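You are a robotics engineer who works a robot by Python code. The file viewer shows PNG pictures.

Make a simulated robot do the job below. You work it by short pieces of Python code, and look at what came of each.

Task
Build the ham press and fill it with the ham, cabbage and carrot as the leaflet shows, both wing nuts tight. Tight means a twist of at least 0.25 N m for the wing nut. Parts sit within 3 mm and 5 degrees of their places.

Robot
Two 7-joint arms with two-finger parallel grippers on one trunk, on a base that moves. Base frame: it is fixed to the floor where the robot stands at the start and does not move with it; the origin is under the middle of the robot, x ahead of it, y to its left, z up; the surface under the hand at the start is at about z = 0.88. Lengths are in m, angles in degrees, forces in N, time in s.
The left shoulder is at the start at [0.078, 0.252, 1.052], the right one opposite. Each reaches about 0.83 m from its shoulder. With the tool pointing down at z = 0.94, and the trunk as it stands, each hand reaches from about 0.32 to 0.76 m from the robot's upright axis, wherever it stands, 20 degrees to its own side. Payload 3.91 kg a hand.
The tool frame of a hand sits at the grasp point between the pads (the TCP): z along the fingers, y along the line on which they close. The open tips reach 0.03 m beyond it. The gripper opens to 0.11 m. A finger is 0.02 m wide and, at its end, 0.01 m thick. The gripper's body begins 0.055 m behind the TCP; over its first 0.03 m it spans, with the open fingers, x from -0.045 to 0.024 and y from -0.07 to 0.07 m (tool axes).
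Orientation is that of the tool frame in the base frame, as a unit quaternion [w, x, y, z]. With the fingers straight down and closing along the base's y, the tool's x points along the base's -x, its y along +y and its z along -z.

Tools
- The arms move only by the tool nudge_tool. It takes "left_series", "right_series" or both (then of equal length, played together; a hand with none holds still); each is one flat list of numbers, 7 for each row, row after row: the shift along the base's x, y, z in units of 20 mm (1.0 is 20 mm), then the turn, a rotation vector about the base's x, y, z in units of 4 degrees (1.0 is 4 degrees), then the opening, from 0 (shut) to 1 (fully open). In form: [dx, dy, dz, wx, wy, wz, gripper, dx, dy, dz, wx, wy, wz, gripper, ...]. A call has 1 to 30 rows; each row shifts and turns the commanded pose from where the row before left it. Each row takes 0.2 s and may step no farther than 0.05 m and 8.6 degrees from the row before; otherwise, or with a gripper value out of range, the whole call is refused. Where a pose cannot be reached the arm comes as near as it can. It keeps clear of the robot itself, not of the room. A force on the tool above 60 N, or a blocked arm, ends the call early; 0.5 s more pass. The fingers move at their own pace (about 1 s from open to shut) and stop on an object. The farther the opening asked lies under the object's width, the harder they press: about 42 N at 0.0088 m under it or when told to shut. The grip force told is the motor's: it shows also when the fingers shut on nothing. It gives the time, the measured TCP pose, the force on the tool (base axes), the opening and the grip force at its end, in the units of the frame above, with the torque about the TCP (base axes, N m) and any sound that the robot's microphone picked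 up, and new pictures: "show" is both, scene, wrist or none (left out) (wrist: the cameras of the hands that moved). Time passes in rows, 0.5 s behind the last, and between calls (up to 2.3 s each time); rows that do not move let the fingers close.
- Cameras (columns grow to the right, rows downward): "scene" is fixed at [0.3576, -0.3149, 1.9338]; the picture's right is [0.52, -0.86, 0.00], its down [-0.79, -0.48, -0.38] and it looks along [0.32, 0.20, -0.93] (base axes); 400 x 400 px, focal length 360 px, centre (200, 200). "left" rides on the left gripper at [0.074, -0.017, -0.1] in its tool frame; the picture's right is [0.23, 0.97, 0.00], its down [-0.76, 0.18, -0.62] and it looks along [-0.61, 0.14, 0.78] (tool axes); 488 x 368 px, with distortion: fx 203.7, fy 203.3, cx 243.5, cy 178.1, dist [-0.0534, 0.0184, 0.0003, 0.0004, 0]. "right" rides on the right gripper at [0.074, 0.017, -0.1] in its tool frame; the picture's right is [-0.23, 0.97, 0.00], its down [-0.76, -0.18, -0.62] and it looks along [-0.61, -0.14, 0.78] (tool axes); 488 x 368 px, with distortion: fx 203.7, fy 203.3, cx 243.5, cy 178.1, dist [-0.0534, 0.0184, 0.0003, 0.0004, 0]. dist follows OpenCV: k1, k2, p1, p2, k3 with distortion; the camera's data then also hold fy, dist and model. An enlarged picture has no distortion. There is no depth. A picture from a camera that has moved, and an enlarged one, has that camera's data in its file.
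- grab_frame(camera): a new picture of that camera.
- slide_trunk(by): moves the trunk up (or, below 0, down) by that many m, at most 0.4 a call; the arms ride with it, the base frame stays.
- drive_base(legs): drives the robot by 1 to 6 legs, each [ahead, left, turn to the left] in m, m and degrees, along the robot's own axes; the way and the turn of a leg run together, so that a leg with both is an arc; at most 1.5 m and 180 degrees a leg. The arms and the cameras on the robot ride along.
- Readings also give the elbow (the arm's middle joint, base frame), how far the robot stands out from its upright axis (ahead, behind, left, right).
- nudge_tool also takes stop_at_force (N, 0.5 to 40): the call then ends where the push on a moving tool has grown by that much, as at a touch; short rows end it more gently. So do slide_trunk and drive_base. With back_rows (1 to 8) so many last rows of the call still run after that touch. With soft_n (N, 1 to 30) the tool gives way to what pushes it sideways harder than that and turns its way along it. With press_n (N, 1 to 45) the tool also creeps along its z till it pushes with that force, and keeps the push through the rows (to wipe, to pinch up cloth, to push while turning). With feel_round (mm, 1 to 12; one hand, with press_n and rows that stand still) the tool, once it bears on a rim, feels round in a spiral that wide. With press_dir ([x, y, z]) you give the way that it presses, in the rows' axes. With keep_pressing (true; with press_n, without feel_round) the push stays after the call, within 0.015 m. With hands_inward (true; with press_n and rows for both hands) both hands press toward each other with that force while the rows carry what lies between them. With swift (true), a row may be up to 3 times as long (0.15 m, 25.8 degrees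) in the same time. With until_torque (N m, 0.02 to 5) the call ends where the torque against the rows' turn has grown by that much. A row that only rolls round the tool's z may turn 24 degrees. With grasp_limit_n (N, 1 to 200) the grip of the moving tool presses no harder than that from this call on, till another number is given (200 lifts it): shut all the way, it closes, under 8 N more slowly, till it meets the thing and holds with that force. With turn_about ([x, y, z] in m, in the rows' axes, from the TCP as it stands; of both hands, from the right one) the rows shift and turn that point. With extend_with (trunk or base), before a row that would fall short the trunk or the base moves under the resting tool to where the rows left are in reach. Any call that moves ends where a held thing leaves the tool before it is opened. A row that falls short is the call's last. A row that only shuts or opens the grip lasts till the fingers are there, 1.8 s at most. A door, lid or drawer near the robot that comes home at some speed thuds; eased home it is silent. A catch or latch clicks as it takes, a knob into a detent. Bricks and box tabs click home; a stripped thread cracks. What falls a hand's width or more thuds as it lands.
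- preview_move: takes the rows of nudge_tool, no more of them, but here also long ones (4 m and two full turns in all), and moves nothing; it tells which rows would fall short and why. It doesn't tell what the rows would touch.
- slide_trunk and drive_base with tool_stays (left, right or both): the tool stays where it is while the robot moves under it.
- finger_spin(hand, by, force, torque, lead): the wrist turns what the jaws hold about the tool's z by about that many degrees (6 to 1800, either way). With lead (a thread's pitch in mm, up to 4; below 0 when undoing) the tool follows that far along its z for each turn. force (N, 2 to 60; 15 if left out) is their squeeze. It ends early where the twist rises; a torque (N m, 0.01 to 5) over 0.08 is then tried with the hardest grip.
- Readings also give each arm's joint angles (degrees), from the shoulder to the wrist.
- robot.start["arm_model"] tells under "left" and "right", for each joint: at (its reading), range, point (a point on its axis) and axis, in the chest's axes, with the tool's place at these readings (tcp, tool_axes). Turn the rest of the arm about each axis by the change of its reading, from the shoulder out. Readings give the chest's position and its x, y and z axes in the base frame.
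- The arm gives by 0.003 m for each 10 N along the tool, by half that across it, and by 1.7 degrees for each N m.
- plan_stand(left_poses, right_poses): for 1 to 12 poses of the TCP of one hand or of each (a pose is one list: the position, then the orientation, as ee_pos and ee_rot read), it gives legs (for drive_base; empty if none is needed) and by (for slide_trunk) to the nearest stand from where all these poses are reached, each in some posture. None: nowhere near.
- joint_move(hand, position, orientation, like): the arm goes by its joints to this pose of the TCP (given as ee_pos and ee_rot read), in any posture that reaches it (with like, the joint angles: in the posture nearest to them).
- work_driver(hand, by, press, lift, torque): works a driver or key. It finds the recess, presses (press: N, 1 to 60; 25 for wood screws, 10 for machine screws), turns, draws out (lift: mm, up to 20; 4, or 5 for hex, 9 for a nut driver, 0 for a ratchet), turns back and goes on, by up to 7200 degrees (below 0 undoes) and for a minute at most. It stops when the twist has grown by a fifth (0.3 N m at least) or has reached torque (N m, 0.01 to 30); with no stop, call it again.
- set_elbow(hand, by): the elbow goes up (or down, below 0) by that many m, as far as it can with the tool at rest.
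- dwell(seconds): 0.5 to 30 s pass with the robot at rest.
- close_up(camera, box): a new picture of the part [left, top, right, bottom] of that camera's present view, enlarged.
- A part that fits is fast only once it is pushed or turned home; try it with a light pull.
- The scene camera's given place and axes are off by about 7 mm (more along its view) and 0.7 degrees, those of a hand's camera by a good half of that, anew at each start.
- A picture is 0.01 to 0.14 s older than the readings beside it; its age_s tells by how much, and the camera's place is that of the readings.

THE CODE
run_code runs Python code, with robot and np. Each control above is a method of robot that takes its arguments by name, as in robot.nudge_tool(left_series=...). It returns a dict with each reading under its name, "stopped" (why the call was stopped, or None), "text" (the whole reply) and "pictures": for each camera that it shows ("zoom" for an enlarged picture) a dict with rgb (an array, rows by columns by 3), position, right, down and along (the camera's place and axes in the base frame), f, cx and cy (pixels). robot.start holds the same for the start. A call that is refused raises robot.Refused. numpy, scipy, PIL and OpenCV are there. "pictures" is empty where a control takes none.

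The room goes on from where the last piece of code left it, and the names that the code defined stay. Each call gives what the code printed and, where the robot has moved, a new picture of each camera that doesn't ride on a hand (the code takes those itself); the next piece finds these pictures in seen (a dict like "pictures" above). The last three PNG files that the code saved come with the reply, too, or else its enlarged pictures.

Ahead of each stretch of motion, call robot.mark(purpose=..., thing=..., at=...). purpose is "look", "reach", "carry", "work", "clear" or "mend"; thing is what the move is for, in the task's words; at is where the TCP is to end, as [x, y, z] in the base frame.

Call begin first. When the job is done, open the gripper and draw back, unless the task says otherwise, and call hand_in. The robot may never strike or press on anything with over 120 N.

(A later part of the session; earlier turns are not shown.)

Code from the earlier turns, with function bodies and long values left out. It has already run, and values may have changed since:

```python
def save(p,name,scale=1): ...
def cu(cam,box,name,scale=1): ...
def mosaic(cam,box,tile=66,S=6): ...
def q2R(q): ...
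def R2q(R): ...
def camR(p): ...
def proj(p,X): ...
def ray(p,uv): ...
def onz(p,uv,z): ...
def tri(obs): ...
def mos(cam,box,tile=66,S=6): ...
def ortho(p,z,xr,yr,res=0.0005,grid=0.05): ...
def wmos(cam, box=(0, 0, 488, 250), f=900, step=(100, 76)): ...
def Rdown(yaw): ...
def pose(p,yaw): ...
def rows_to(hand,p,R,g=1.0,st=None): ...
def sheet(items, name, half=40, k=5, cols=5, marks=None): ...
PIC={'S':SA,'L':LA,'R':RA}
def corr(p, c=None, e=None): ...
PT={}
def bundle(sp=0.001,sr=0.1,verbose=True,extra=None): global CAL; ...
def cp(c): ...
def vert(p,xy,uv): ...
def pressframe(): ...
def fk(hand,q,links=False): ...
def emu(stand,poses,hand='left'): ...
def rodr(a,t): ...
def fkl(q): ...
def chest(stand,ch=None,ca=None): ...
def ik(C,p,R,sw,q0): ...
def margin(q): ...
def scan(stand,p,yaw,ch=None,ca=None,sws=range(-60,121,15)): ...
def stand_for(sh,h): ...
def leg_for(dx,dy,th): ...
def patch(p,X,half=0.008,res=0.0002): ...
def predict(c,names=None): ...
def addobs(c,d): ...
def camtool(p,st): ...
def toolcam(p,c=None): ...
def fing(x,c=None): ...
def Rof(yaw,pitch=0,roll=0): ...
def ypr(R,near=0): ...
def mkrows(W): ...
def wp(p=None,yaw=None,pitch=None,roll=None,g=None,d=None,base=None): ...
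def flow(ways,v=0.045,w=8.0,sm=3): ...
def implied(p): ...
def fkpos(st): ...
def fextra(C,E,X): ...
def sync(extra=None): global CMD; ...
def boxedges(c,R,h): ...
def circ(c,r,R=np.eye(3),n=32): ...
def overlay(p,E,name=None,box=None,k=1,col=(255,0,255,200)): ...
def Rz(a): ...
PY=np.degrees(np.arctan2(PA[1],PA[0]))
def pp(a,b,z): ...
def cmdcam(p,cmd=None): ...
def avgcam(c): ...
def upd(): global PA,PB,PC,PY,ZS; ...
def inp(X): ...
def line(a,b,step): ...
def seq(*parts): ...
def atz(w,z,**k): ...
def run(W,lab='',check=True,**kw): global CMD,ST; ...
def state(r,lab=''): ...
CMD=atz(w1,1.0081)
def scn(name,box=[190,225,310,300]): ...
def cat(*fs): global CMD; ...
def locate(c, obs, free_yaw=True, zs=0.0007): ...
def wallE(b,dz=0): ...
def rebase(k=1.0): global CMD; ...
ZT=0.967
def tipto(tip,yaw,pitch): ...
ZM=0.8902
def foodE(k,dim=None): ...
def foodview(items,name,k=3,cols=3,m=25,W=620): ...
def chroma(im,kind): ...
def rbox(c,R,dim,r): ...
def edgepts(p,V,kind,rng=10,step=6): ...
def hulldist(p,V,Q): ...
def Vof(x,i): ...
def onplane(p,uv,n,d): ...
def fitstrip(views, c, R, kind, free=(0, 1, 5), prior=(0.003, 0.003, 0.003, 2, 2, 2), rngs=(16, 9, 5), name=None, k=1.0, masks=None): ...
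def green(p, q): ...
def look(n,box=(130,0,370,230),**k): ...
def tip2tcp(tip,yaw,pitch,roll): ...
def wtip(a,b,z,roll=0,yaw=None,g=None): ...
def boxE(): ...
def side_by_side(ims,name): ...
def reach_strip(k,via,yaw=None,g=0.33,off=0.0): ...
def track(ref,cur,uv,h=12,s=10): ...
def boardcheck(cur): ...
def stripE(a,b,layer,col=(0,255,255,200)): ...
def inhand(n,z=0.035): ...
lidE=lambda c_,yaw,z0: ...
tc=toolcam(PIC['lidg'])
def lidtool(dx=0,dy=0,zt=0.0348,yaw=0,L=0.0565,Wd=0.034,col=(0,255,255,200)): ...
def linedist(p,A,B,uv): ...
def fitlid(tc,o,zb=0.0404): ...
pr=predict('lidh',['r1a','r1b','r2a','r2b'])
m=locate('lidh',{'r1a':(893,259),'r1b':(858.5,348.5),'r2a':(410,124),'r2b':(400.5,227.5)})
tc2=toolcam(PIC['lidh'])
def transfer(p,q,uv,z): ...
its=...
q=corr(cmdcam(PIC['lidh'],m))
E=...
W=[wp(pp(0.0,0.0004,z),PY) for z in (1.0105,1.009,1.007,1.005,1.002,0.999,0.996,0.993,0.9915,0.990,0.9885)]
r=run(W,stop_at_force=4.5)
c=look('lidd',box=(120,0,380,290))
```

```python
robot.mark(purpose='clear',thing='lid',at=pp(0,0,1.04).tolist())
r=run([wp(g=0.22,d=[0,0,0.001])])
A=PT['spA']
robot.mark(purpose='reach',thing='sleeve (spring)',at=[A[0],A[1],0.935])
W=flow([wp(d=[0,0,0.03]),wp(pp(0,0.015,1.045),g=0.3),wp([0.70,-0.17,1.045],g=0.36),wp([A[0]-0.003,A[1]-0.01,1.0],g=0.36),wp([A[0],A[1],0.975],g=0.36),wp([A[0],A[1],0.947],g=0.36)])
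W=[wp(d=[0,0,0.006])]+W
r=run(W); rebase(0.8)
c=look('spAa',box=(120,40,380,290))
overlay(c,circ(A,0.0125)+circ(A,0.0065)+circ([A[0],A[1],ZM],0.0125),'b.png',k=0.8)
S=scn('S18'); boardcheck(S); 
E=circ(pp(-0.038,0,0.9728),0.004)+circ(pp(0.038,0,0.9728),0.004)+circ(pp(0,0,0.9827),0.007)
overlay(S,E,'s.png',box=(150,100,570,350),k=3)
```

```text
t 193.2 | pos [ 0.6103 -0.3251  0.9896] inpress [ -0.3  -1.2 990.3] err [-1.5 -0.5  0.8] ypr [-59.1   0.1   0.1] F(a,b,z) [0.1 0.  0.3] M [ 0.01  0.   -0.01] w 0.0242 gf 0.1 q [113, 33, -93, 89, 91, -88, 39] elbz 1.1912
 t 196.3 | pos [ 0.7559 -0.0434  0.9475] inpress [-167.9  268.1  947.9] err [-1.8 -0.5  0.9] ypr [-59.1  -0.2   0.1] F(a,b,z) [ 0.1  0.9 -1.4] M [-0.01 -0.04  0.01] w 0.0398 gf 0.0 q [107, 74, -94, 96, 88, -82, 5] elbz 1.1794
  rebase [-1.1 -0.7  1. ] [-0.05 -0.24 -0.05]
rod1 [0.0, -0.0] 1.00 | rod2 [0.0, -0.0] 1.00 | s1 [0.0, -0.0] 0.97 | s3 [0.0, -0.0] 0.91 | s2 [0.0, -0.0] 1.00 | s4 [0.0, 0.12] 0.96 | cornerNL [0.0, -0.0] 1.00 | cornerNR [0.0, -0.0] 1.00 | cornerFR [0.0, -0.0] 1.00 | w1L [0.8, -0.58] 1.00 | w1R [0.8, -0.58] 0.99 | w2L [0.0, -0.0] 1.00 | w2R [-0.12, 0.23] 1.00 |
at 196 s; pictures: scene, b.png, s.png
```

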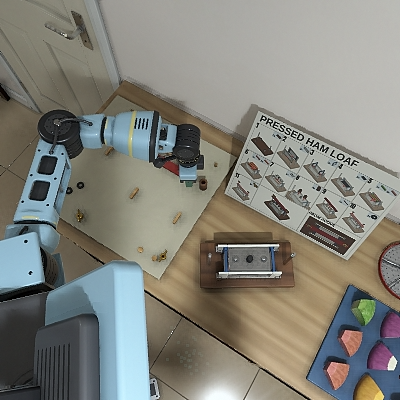

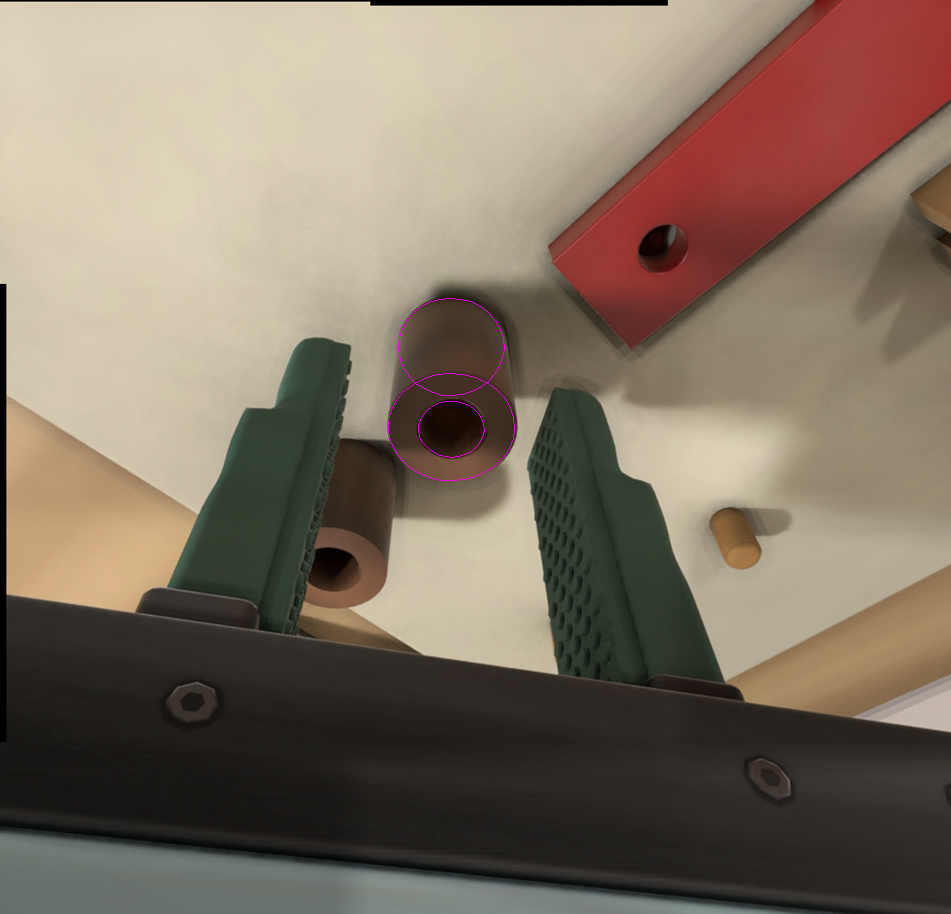

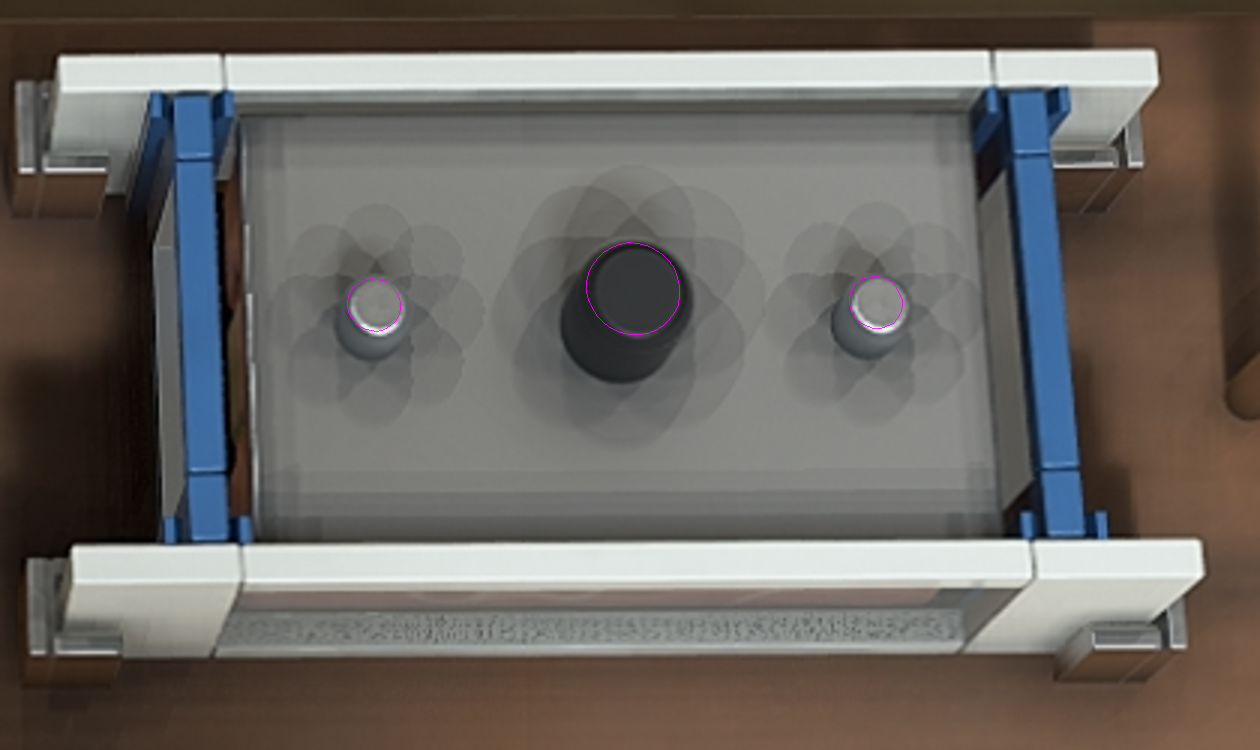

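```python
PT['pinP']=pp(0.0383,0,0.9728); PT['pinM']=pp(-0.0378,0,0.9728); PT['knobP']=pp(0.0003,0,0.9827)
run(flow([wp([A[0],A[1],0.936],g=0.3)],v=0.006,sm=1)); r=run([wp(g=0)],grasp_limit_n=12)
robot.mark(purpose='carry',thing='sleeve (spring)',at=pp(0.0383,0,1.004).tolist())
W=flow([wp(d=[0,0,0.05]),wp([0.75,-0.07,1.02]),wp([0.70,-0.22,1.05]),wp(pp(0.0383,0.02,1.05)),wp(pp(0.0383,0,1.04)),wp(pp(0.0383,0,1.025))],v=0.04)
r=run(W); rebase(0.7)
c=look('spAh',box=(120,0,380,290)); save(c,'b.png',0.9)
pr=predict('spAh',['r1a','r1b','r2a','r2b','pinM','knobP','r2c','r2d','r1c']); print(pr)
sheet([(c,uv,n) for n,uv in pr.items()],'a.png',half=50,k=4,cols=4)
```

```text
t 197.4 | pos [ 0.7568 -0.0441  0.9351] inpress [-167.1  269.4  935.2] err [-0.2 -0.6 -0.8] ypr [-59.1  -0.2   0.1] F(a,b,z) [ 1.  -0.5  0.2] M [-0.01 -0.    0.  ] w 0.033 gf 0.1 q [106, 73, -94, 95, 88, -80, 4] elbz 1.1757
 t 198.4 | pos [ 0.7568 -0.0441  0.935 ] inpress [-167.1  269.4  935.1] err [-0.2 -0.6 -0.9] ypr [-59.1  -0.2   0.1] F(a,b,z) [-0.1  0.2 -0.1] M [-0.03 -0.03  0.01] w 0.0251 gf 11.9 q [106, 73, -94, 95, 88, -80, 4] elbz 1.1757
 t 201.5 | pos [ 0.6305 -0.3604  1.0249] inpress [  39.7   -1.1 1025. ] err [-0.2 -1.8 -0. ] ypr [-59.2   0.1   0.1] F(a,b,z) [0.  0.4 0.8] M [-0.01 -0.01 -0.03] w 0.0251 gf 11.4 q [115, 26, -92, 77, 94, -91, 33] elbz 1.2083
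  rebase [ 0.3 -2.1  0.1] [ 0.07  0.08 -0.01]
{'pinM': array([690.5843, 114.9062]), 'knobP': array([620.3912, 431.5104]), 'r2c': array([380.7806, 678.0367]), 'r2d': array([375.6323, 724.7219]), 'r1c': array([697.3673, 739.4062])}
at 201 s; pictures: scene, b.png, a.png
```

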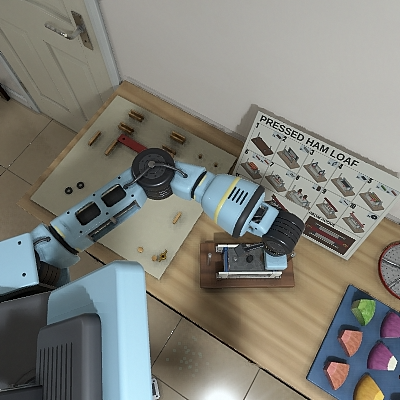

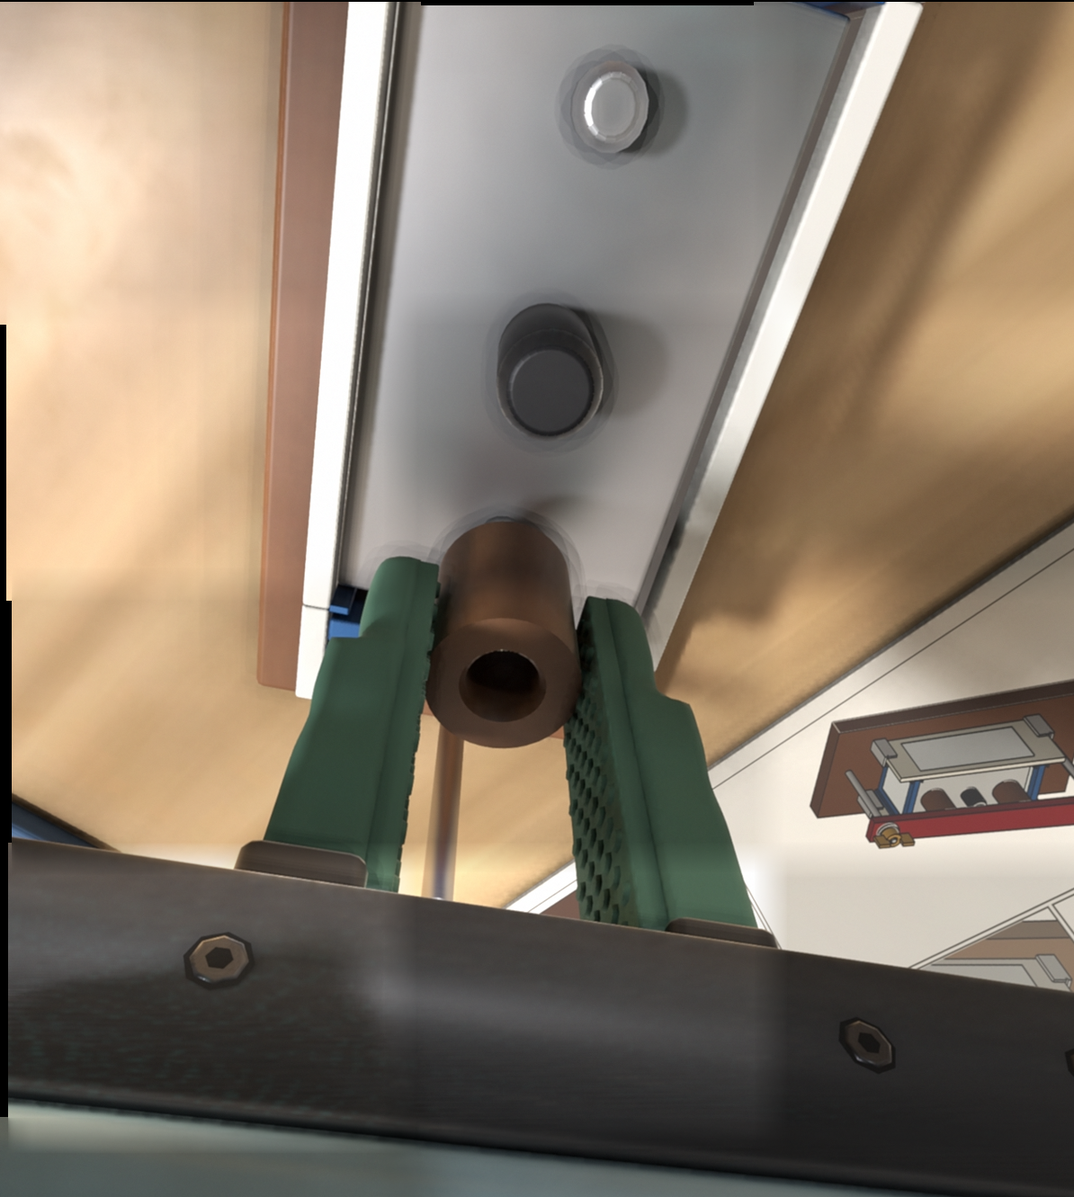

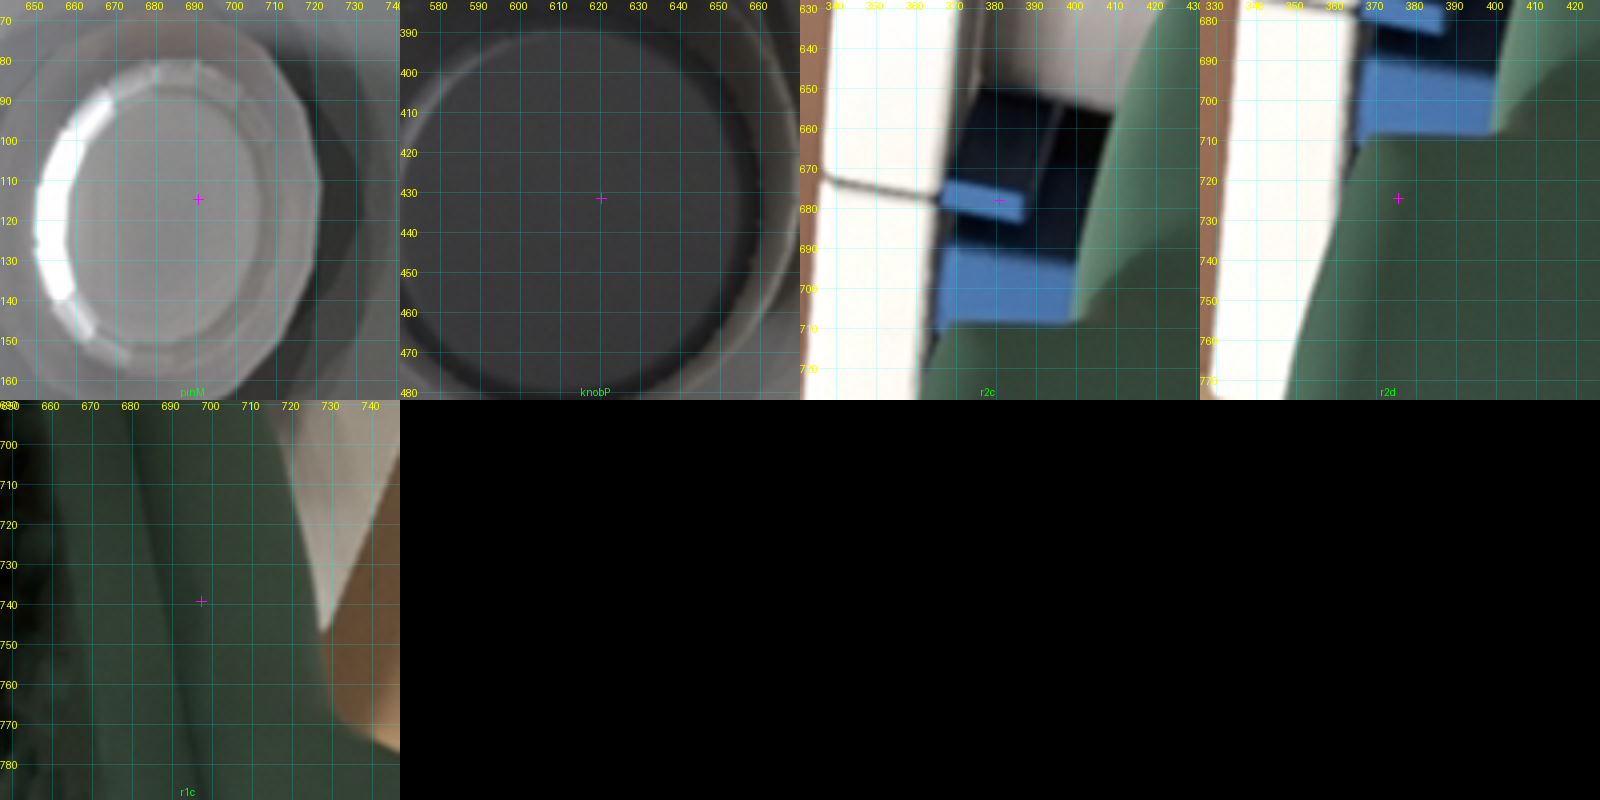

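```python
m=locate('spAh',{'pinM':(682.3,118.5),'knobP':(612.5,434),'r2c':(377,678)})
tc=toolcam(PIC['spAh'])
def slv(dx,dy,zt=0.0098): return circ([dx,dy,zt],0.0126)+circ([dx,dy,zt],0.0065)+circ([dx,dy,zt+0.0355],0.0126)
overlay(tc,slv(0,0),'a.png',box=(440,540,680,860),k=3.5,col=(0,255,255,150))
```

```text
located [  39.3    0.5 1025.7] [0.02 0.01 0.01] res [-0.2  0.2  0.7 -0.6 -0.6  0.5]
at 201 s; pictures: a.png
```

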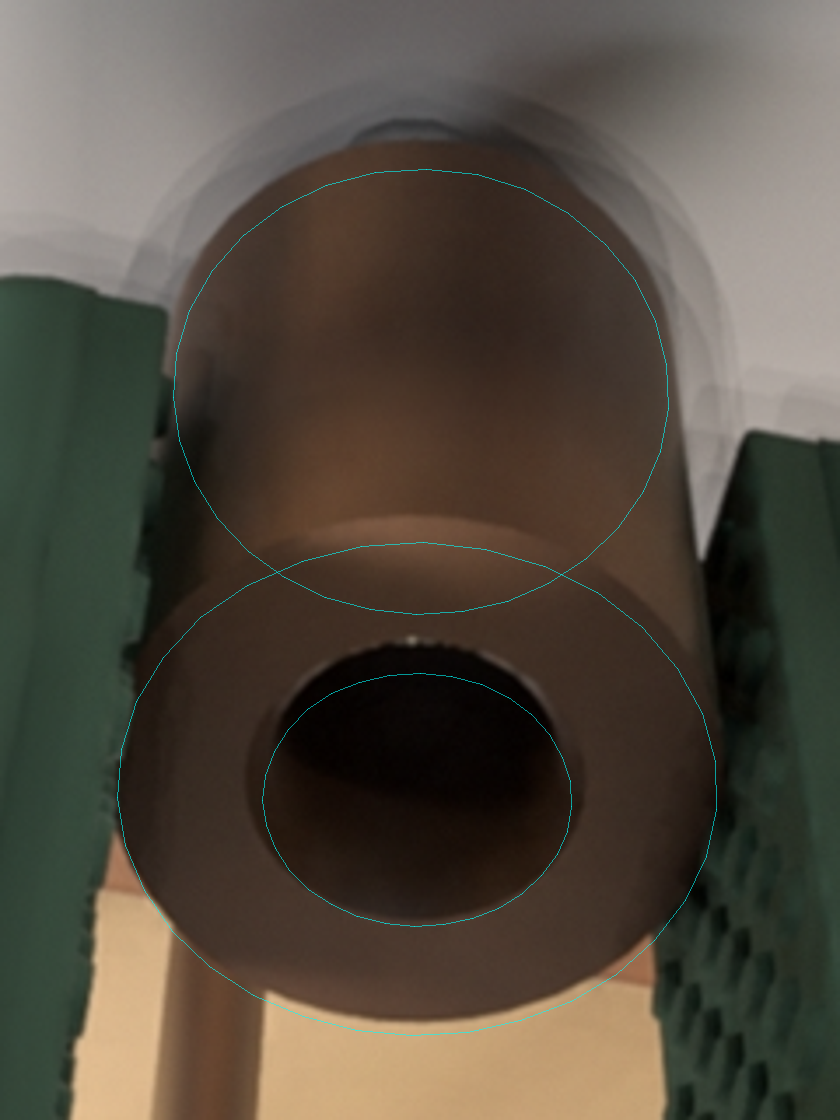

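```python
CMD[:3]=0.85*m[:3]+0.15*CMD[:3]
W=[wp(pp(0.0393,0.0001,z),PY) for z in (1.022,1.019,1.016,1.012,1.008,1.006,1.0045,1.003,1.0015,1.000)]
r=run(W,stop_at_force=3); print(r['stopped'])
c=look('spAd',box=(120,0,380,290)); save(c,'b.png',0.7)
```

```text
t 203.6 | pos [ 0.63   -0.3583  1.006 ] inpress [  38.3   -1.  1005.8] err [-1.4  0.3  0. ] ypr [-59.2   0.    0.2] F(a,b,z) [-0.5 -0.3  1.1] M [-0.05 -0.02  0.  ] w 0.0251 gf 11.3 q [114, 27, -92, 77, 92, -90, 33] elbz 1.1982
   STOP stopped in row 8 (left hand): the force on the tool changed by as much as was asked; the commanded pose now lies on the row's line, as far along as the tool got
stopped in row 8 (left hand): the force on the tool changed by as much as was asked; the commanded pose now lies on the row's line, as far along as the tool got
at 204 s; pictures: scene, b.png
```

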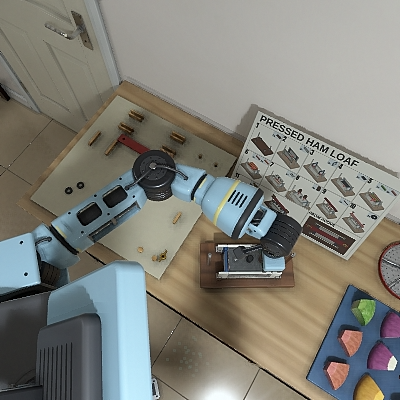

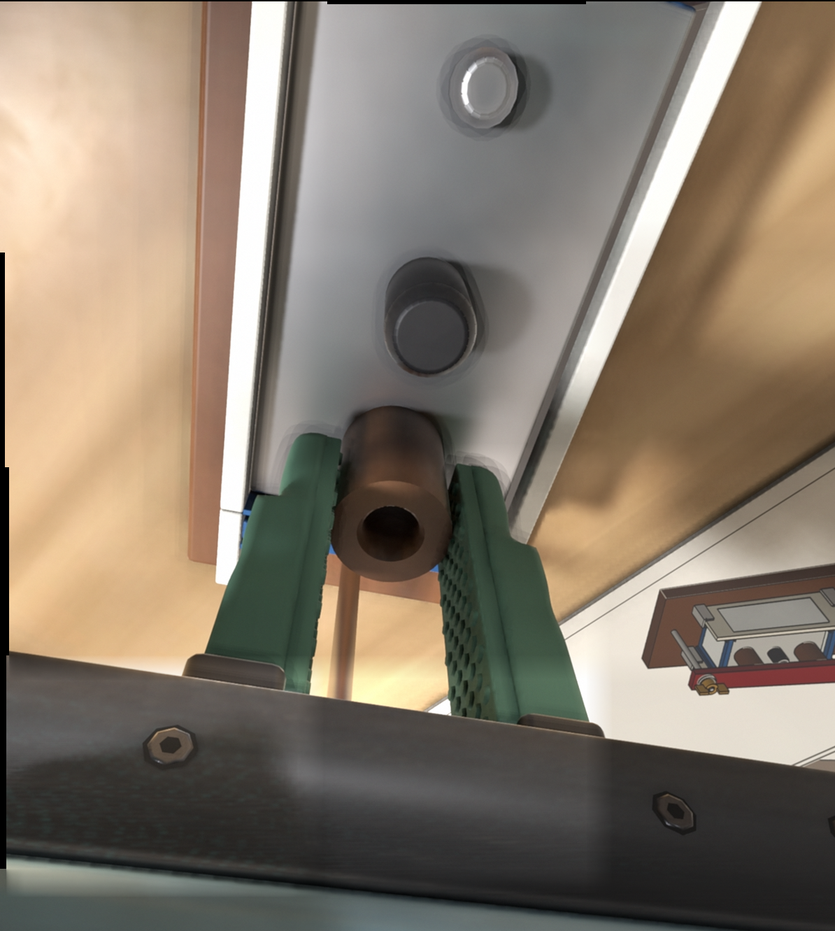

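```python
robot.mark(purpose='clear',thing='sleeve (spring)',at=pp(0.039,0,1.045).tolist())
r=run([wp(g=0.3)])
B=PT['spB']
robot.mark(purpose='reach',thing='sleeve (spring)',at=[B[0],B[1],0.936])
W=[wp(d=[0,0,0.008])]+flow([wp(d=[0,0,0.03]),wp(pp(0.037,0.012,1.05),g=0.33),wp([0.70,-0.22,1.045],g=0.36),wp([B[0]-0.003,B[1]-0.01,1.0],g=0.36),wp([B[0],B[1],0.975],g=0.36),wp([B[0],B[1],0.947],g=0.36)])
r=run(W); rebase(0.8)
c=look('spBa',box=(160,80,340,260))
overlay(c,circ(B,0.013)+circ(B,0.007)+circ([B[0],B[1],ZM],0.013),'b.png',k=1)
S=scn('S19'); 
E=circ(pp(-0.038,0,0.9728),0.004)+circ(pp(0.0383,0,0.995),0.013)+circ(pp(0.0383,0,0.9595),0.013)+circ(pp(0,0,0.9827),0.007)
overlay(S,E,'s.png',box=(150,100,570,350),k=3)
```

```text
t 204.1 | pos [ 0.6299 -0.3583  1.006 ] inpress [  38.3   -1.  1005.8] err [-1.5  0.3 -0. ] ypr [-59.2   0.    0.2] F(a,b,z) [-0.1  0.   0.3] M [0.03 0.01 0.  ] w 0.0333 gf 0.0 q [114, 27, -92, 77, 92, -90, 33] elbz 1.1982
 t 207.1 | pos [ 0.763  -0.0885  0.9467] inpress [-125.1  251.6  946.9] err [-0.3  1.5 -0.1] ypr [-59.2   0.    0.2] F(a,b,z) [ 0.   0.  -0.4] M [ 0.01  0.   -0.02] w 0.0392 gf 0.2 q [108, 66, -94, 91, 89, -83, 7] elbz 1.1751
  rebase [0.  1.7 0.6] [0.07 0.02 0.1 ]
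at 207 s; pictures: scene, b.png, s.png
```

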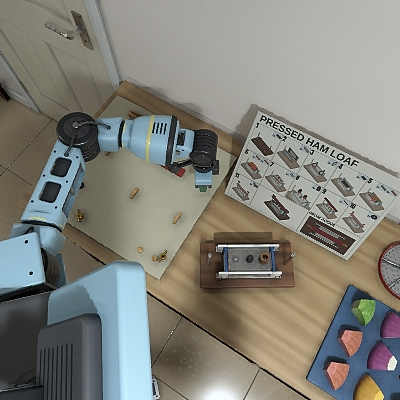

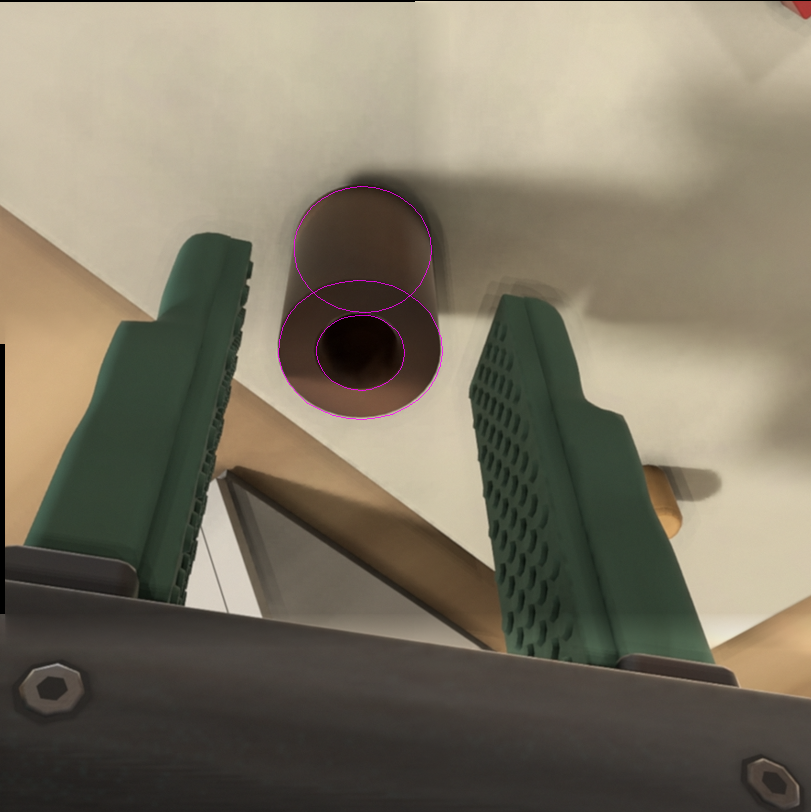

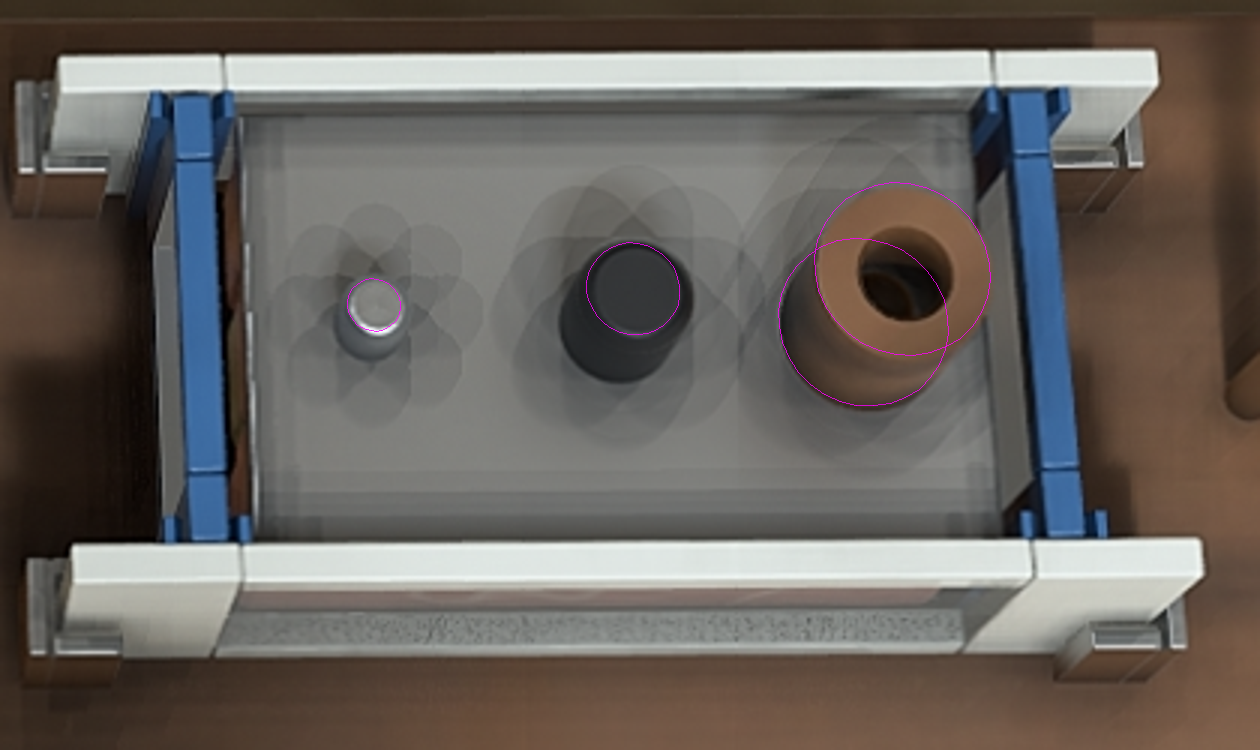

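```python
run(flow([wp([B[0],B[1],0.936],g=0.3)],v=0.006,sm=1)); r=run([wp(g=0)],grasp_limit_n=12)
robot.mark(purpose='carry',thing='sleeve (spring)',at=pp(-0.0378,0,1.005).tolist())
W=flow([wp(d=[0,0,0.05]),wp([0.745,-0.11,1.02]),wp([0.67,-0.21,1.05]),wp(pp(-0.0378,0.02,1.05)),wp(pp(-0.0378,0,1.04)),wp(pp(-0.0378,0,1.025))],v=0.04)
r=run(W); rebase(0.7)
c=look('spBh',box=(120,0,380,290)); save(c,'b.png',0.9)
pr=predict('spBh',['r1a','r1b','r2a','r2b','rod1t']); print(pr)
sheet([(c,uv,n) for n,uv in pr.items()],'a.png',half=30,k=5,cols=5)
tc=toolcam(PIC['spBh'])
def slv(dx,dy,zt=0.0098): return circ([dx,dy,zt],0.013)+circ([dx,dy,zt],0.007)+circ([dx,dy,zt+0.0355],0.013)
overlay(tc,slv(0,0),'s.png',box=(440,540,680,860),k=3,col=(0,255,255,150))
```

```text
t 207.8 | pos [ 0.7638 -0.0915  0.935 ] inpress [-122.9  250.1  935.2] err [-0.4 -1.2 -0.8] ypr [-59.2   0.    0.2] F(a,b,z) [-0.3  0.5  0.6] M [-0.    0.01 -0.05] w 0.033 gf 0.1 q [107, 66, -94, 90, 88, -82, 7] elbz 1.171
 t 209.0 | pos [ 0.7638 -0.0915  0.9352] inpress [-123.2  250.4  935.3] err [-0.3 -0.8 -0.7] ypr [-59.2   0.    0.2] F(a,b,z) [-0.1 -0.1  0.2] M [ 0.02 -0.   -0.01] w 0.0238 gf 10.4 q [107, 66, -94, 90, 88, -82, 7] elbz 1.171
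 t 211.7 | pos [ 0.5899 -0.2947  1.0237] inpress [ -37.2   -2.2 1024. ] err [-1.6 -1.7 -1. ] ypr [-59.2   0.    0.2] F(a,b,z) [0.5 0.5 0.8] M [-0.03  0.02 -0.01] w 0.0238 gf 10.5 q [114, 38, -90, 98, 93, -92, 43] elbz 1.2032
  rebase [-1.2 -2.  -0.7] [ 0.12  0.   -0.01]
{'r1a': array([797.0152, 492.2086]), 'r1b': array([772.8237, 554.8208]), 'r2a': array([417.7067, 403.4805]), 'r2b': array([408.6364, 472.9816]), 'rod1t': array([752.3106, 187.5144])}
at 212 s; pictures: scene, b.png, a.png, s.png
```

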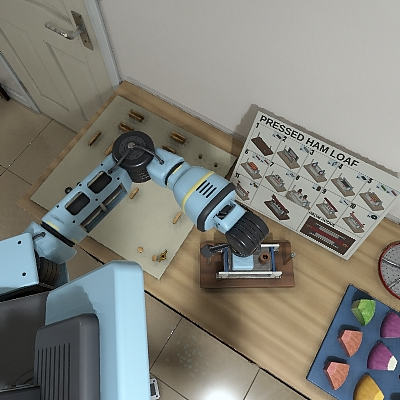

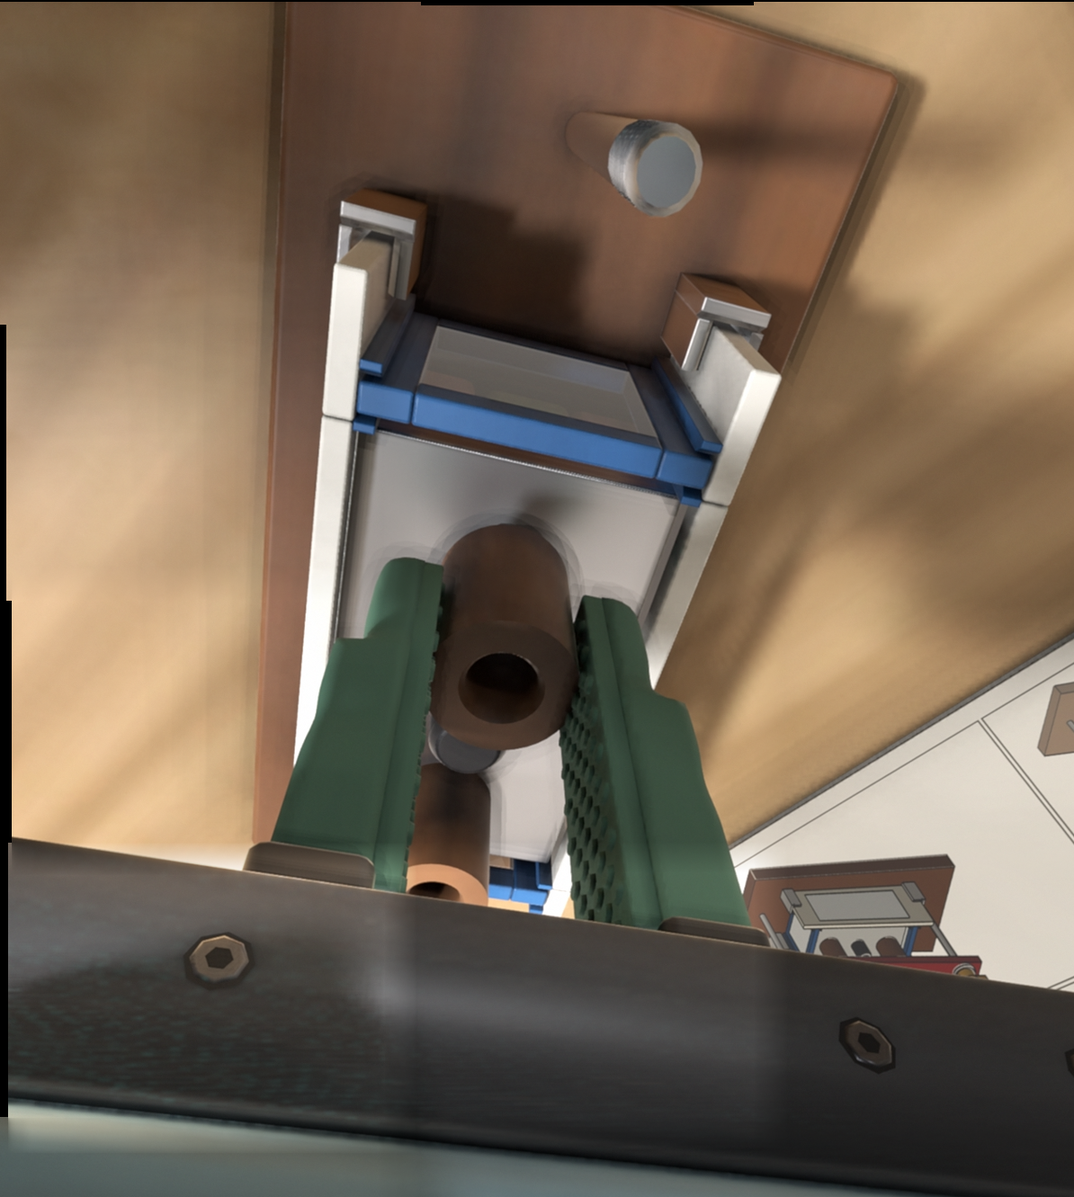

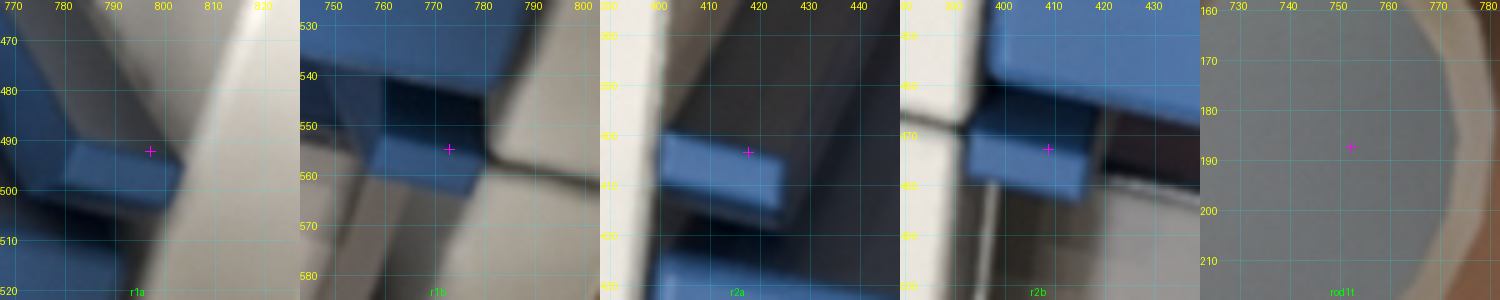

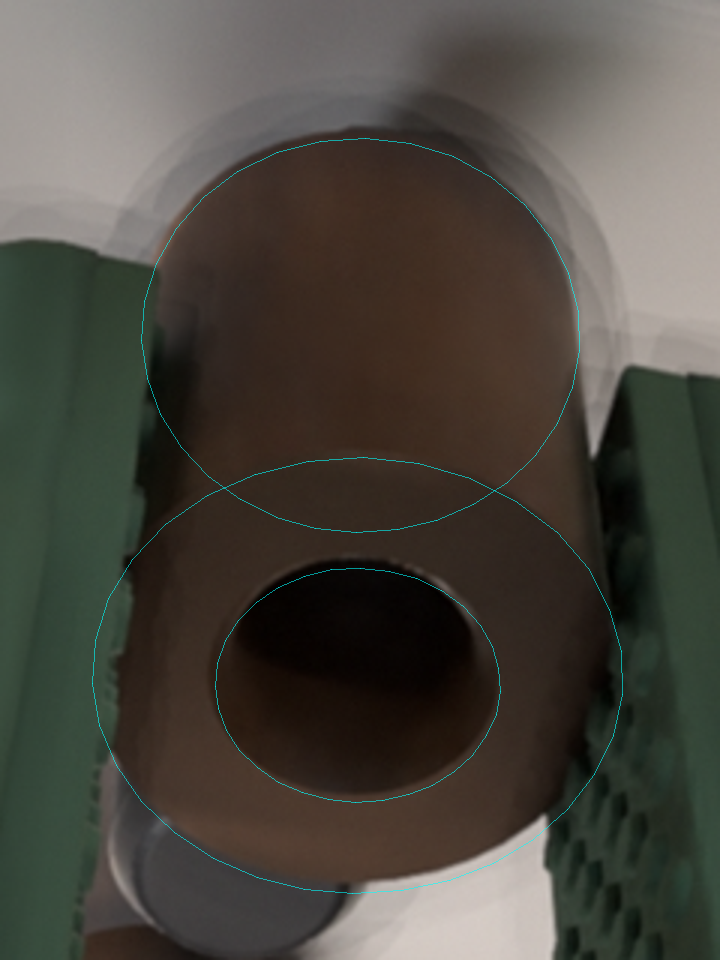

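```python
m=locate('spBh',{'r1a':(791.5,497),'r1b':(768.5,558),'r2a':(412.5,407),'r2b':(404.5,476)})
q=corr(cmdcam(PIC['spBh'],m)); overlay(q,circ(PT['rod1t'],0.004)+circ(PT['rod1t'],0.0032),'a.png',box=(600,90,820,270),k=4)
CMD[:3]=0.85*m[:3]+0.15*CMD[:3]
W=[wp(pp(-0.0374,0.0001,z),PY) for z in (1.022,1.019,1.016,1.012,1.008,1.0065,1.005,1.0035,1.002)]
r=run(W,stop_at_force=3); print(r['stopped'])
c=look('spBd',box=(120,0,380,290)); save(c,'b.png',0.7)
```

```text
located [ -37.5   -0.8 1024.4] [ 0.14 -0.    0.  ] res [ 0.4 -0.9 -0.6  0.4  0.5  0.1 -0.4  0.4]
 t 214.0 | pos [ 0.5913 -0.2931  1.0073] inpress [ -37.4   -1.  1007.1] err [-1.  -0.6  0. ] ypr [-59.2   0.    0.2] F(a,b,z) [-0.5 -0.1  0.7] M [0.02 0.01 0.02] w 0.0238 gf 10.6 q [112, 38, -90, 99, 91, -90, 43] elbz 1.1939
   STOP stopped in row 9 (left hand): the force on the tool changed by as much as was asked; the commanded pose now lies on the row's line, as far along as the tool got
stopped in row 9 (left hand): the force on the tool changed by as much as was asked; the commanded pose now lies on the row's line, as far along as the tool got
at 214 s; pictures: scene, a.png, b.png
```

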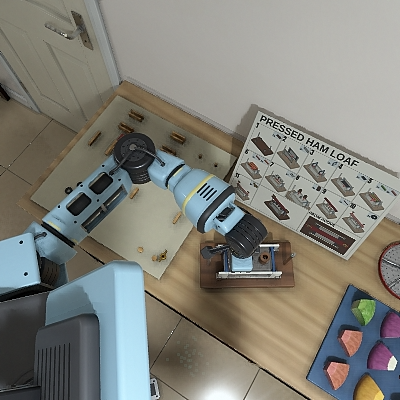

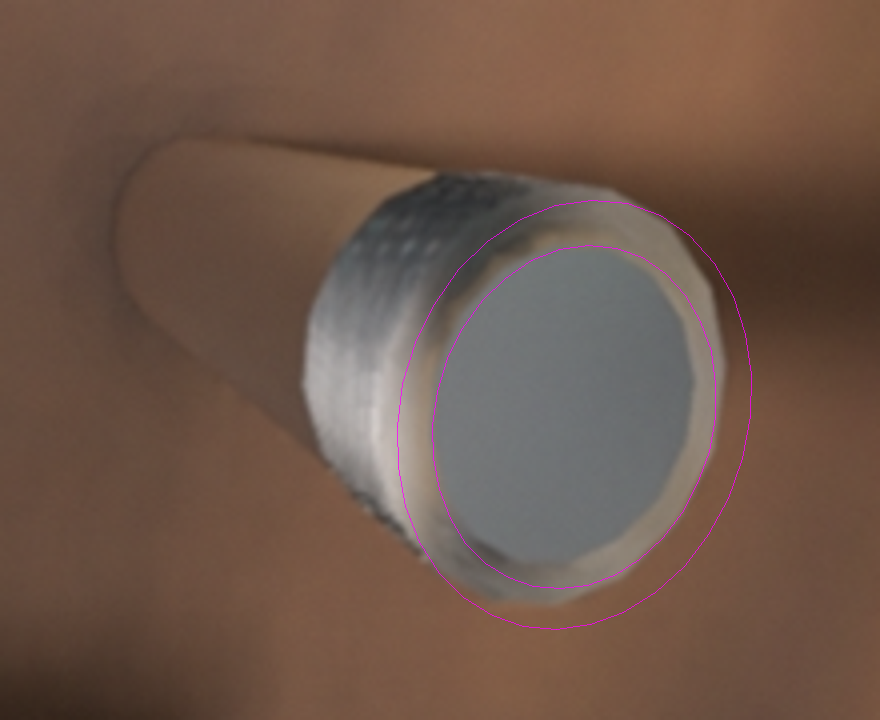

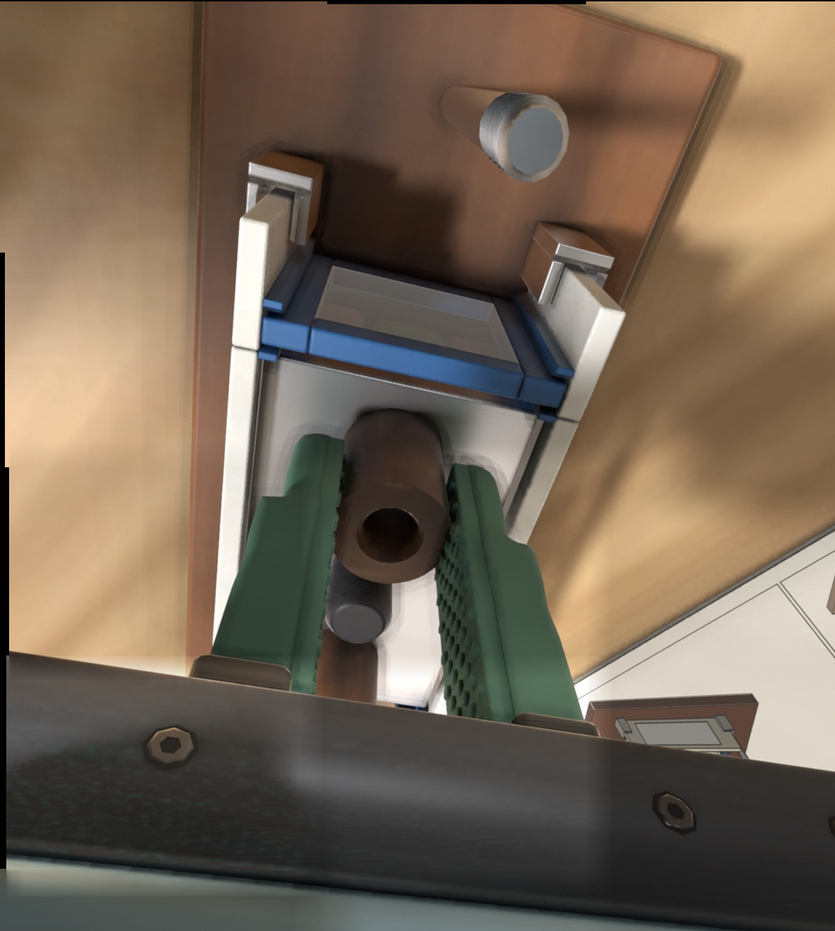

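```python
robot.mark(purpose='clear',thing='sleeve (spring)',at=pp(-0.0374,0,1.045).tolist())
r=run([wp(g=0.3)])
BC=0.5*(PT['barL']+PT['barR']); u=PT['barR']-PT['barL']; BY=np.degrees(np.arctan2(u[1],u[0])); print(BC,BY,np.linalg.norm(u))
robot.mark(purpose='reach',thing='bar',at=[BC[0],BC[1],0.9215])
W=[wp(d=[0,0,0.008])]+flow([wp(d=[0,0,0.03]),wp(pp(-0.037,0.015,1.05),g=0.33),wp([0.69,-0.13,1.05],-72,g=0.36),wp([BC[0]-0.005,BC[1]-0.02,1.0],BY,g=0.36),wp([BC[0],BC[1],0.97],BY,g=0.36),wp([BC[0],BC[1],0.94],BY,g=0.36)])
r=run(W); rebase(0.8)
c=look('bara',box=(100,0,400,290))
barE=lambda c_,yaw,zt: boxedges([c_[0],c_[1],zt-0.0046],Rz(yaw),[0.13,0.014,0.0046])
overlay(c,barE(BC,BY,0.8994)+circ(PT['barR'],0.005),'b.png',k=0.85)
S=scn('S20'); 
E=circ(pp(-0.0378,0,0.995),0.013)+circ(pp(-0.0378,0,0.9595),0.013)+circ(pp(0.0383,0,0.995),0.013)+circ(pp(0.0383,0,0.9595),0.013)+circ(pp(-0.110,0,1.024),0.003)+circ(pp(0.110,0,1.024),0.003)
overlay(S,E,'s.png',box=(60,100,680,350),k=2.2)
```

```text
t 214.5 | pos [ 0.5913 -0.2931  1.0072] inpress [ -37.4   -1.  1007.1] err [-1.  -0.6 -0.1] ypr [-59.2   0.    0.2] F(a,b,z) [ 0.1 -0.  -0. ] M [-0.   -0.02  0.  ] w 0.0327 gf 0.1 q [112, 38, -90, 99, 91, -90, 43] elbz 1.1939
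[0.773  0.1162 0.8994] -91.67228374562508 0.2198650123840036
 t 218.3 | pos [0.7706 0.1171 0.9397] inpress [-297.8  363.8  939.7] err [-2.3  1.1 -0.3] ypr [-91.6  -0.2   0.2] F(a,b,z) [-0.   0.4 -0.2] M [ 0.02 -0.02  0.01] w 0.0417 gf 0.1 q [101, 92, -91, 94, 90, -79, -49] elbz 1.1882
  rebase [-1.9  0.6 -0.2] [ 0.08 -0.2  -0.02]
at 218 s; pictures: scene, b.png, s.png
```

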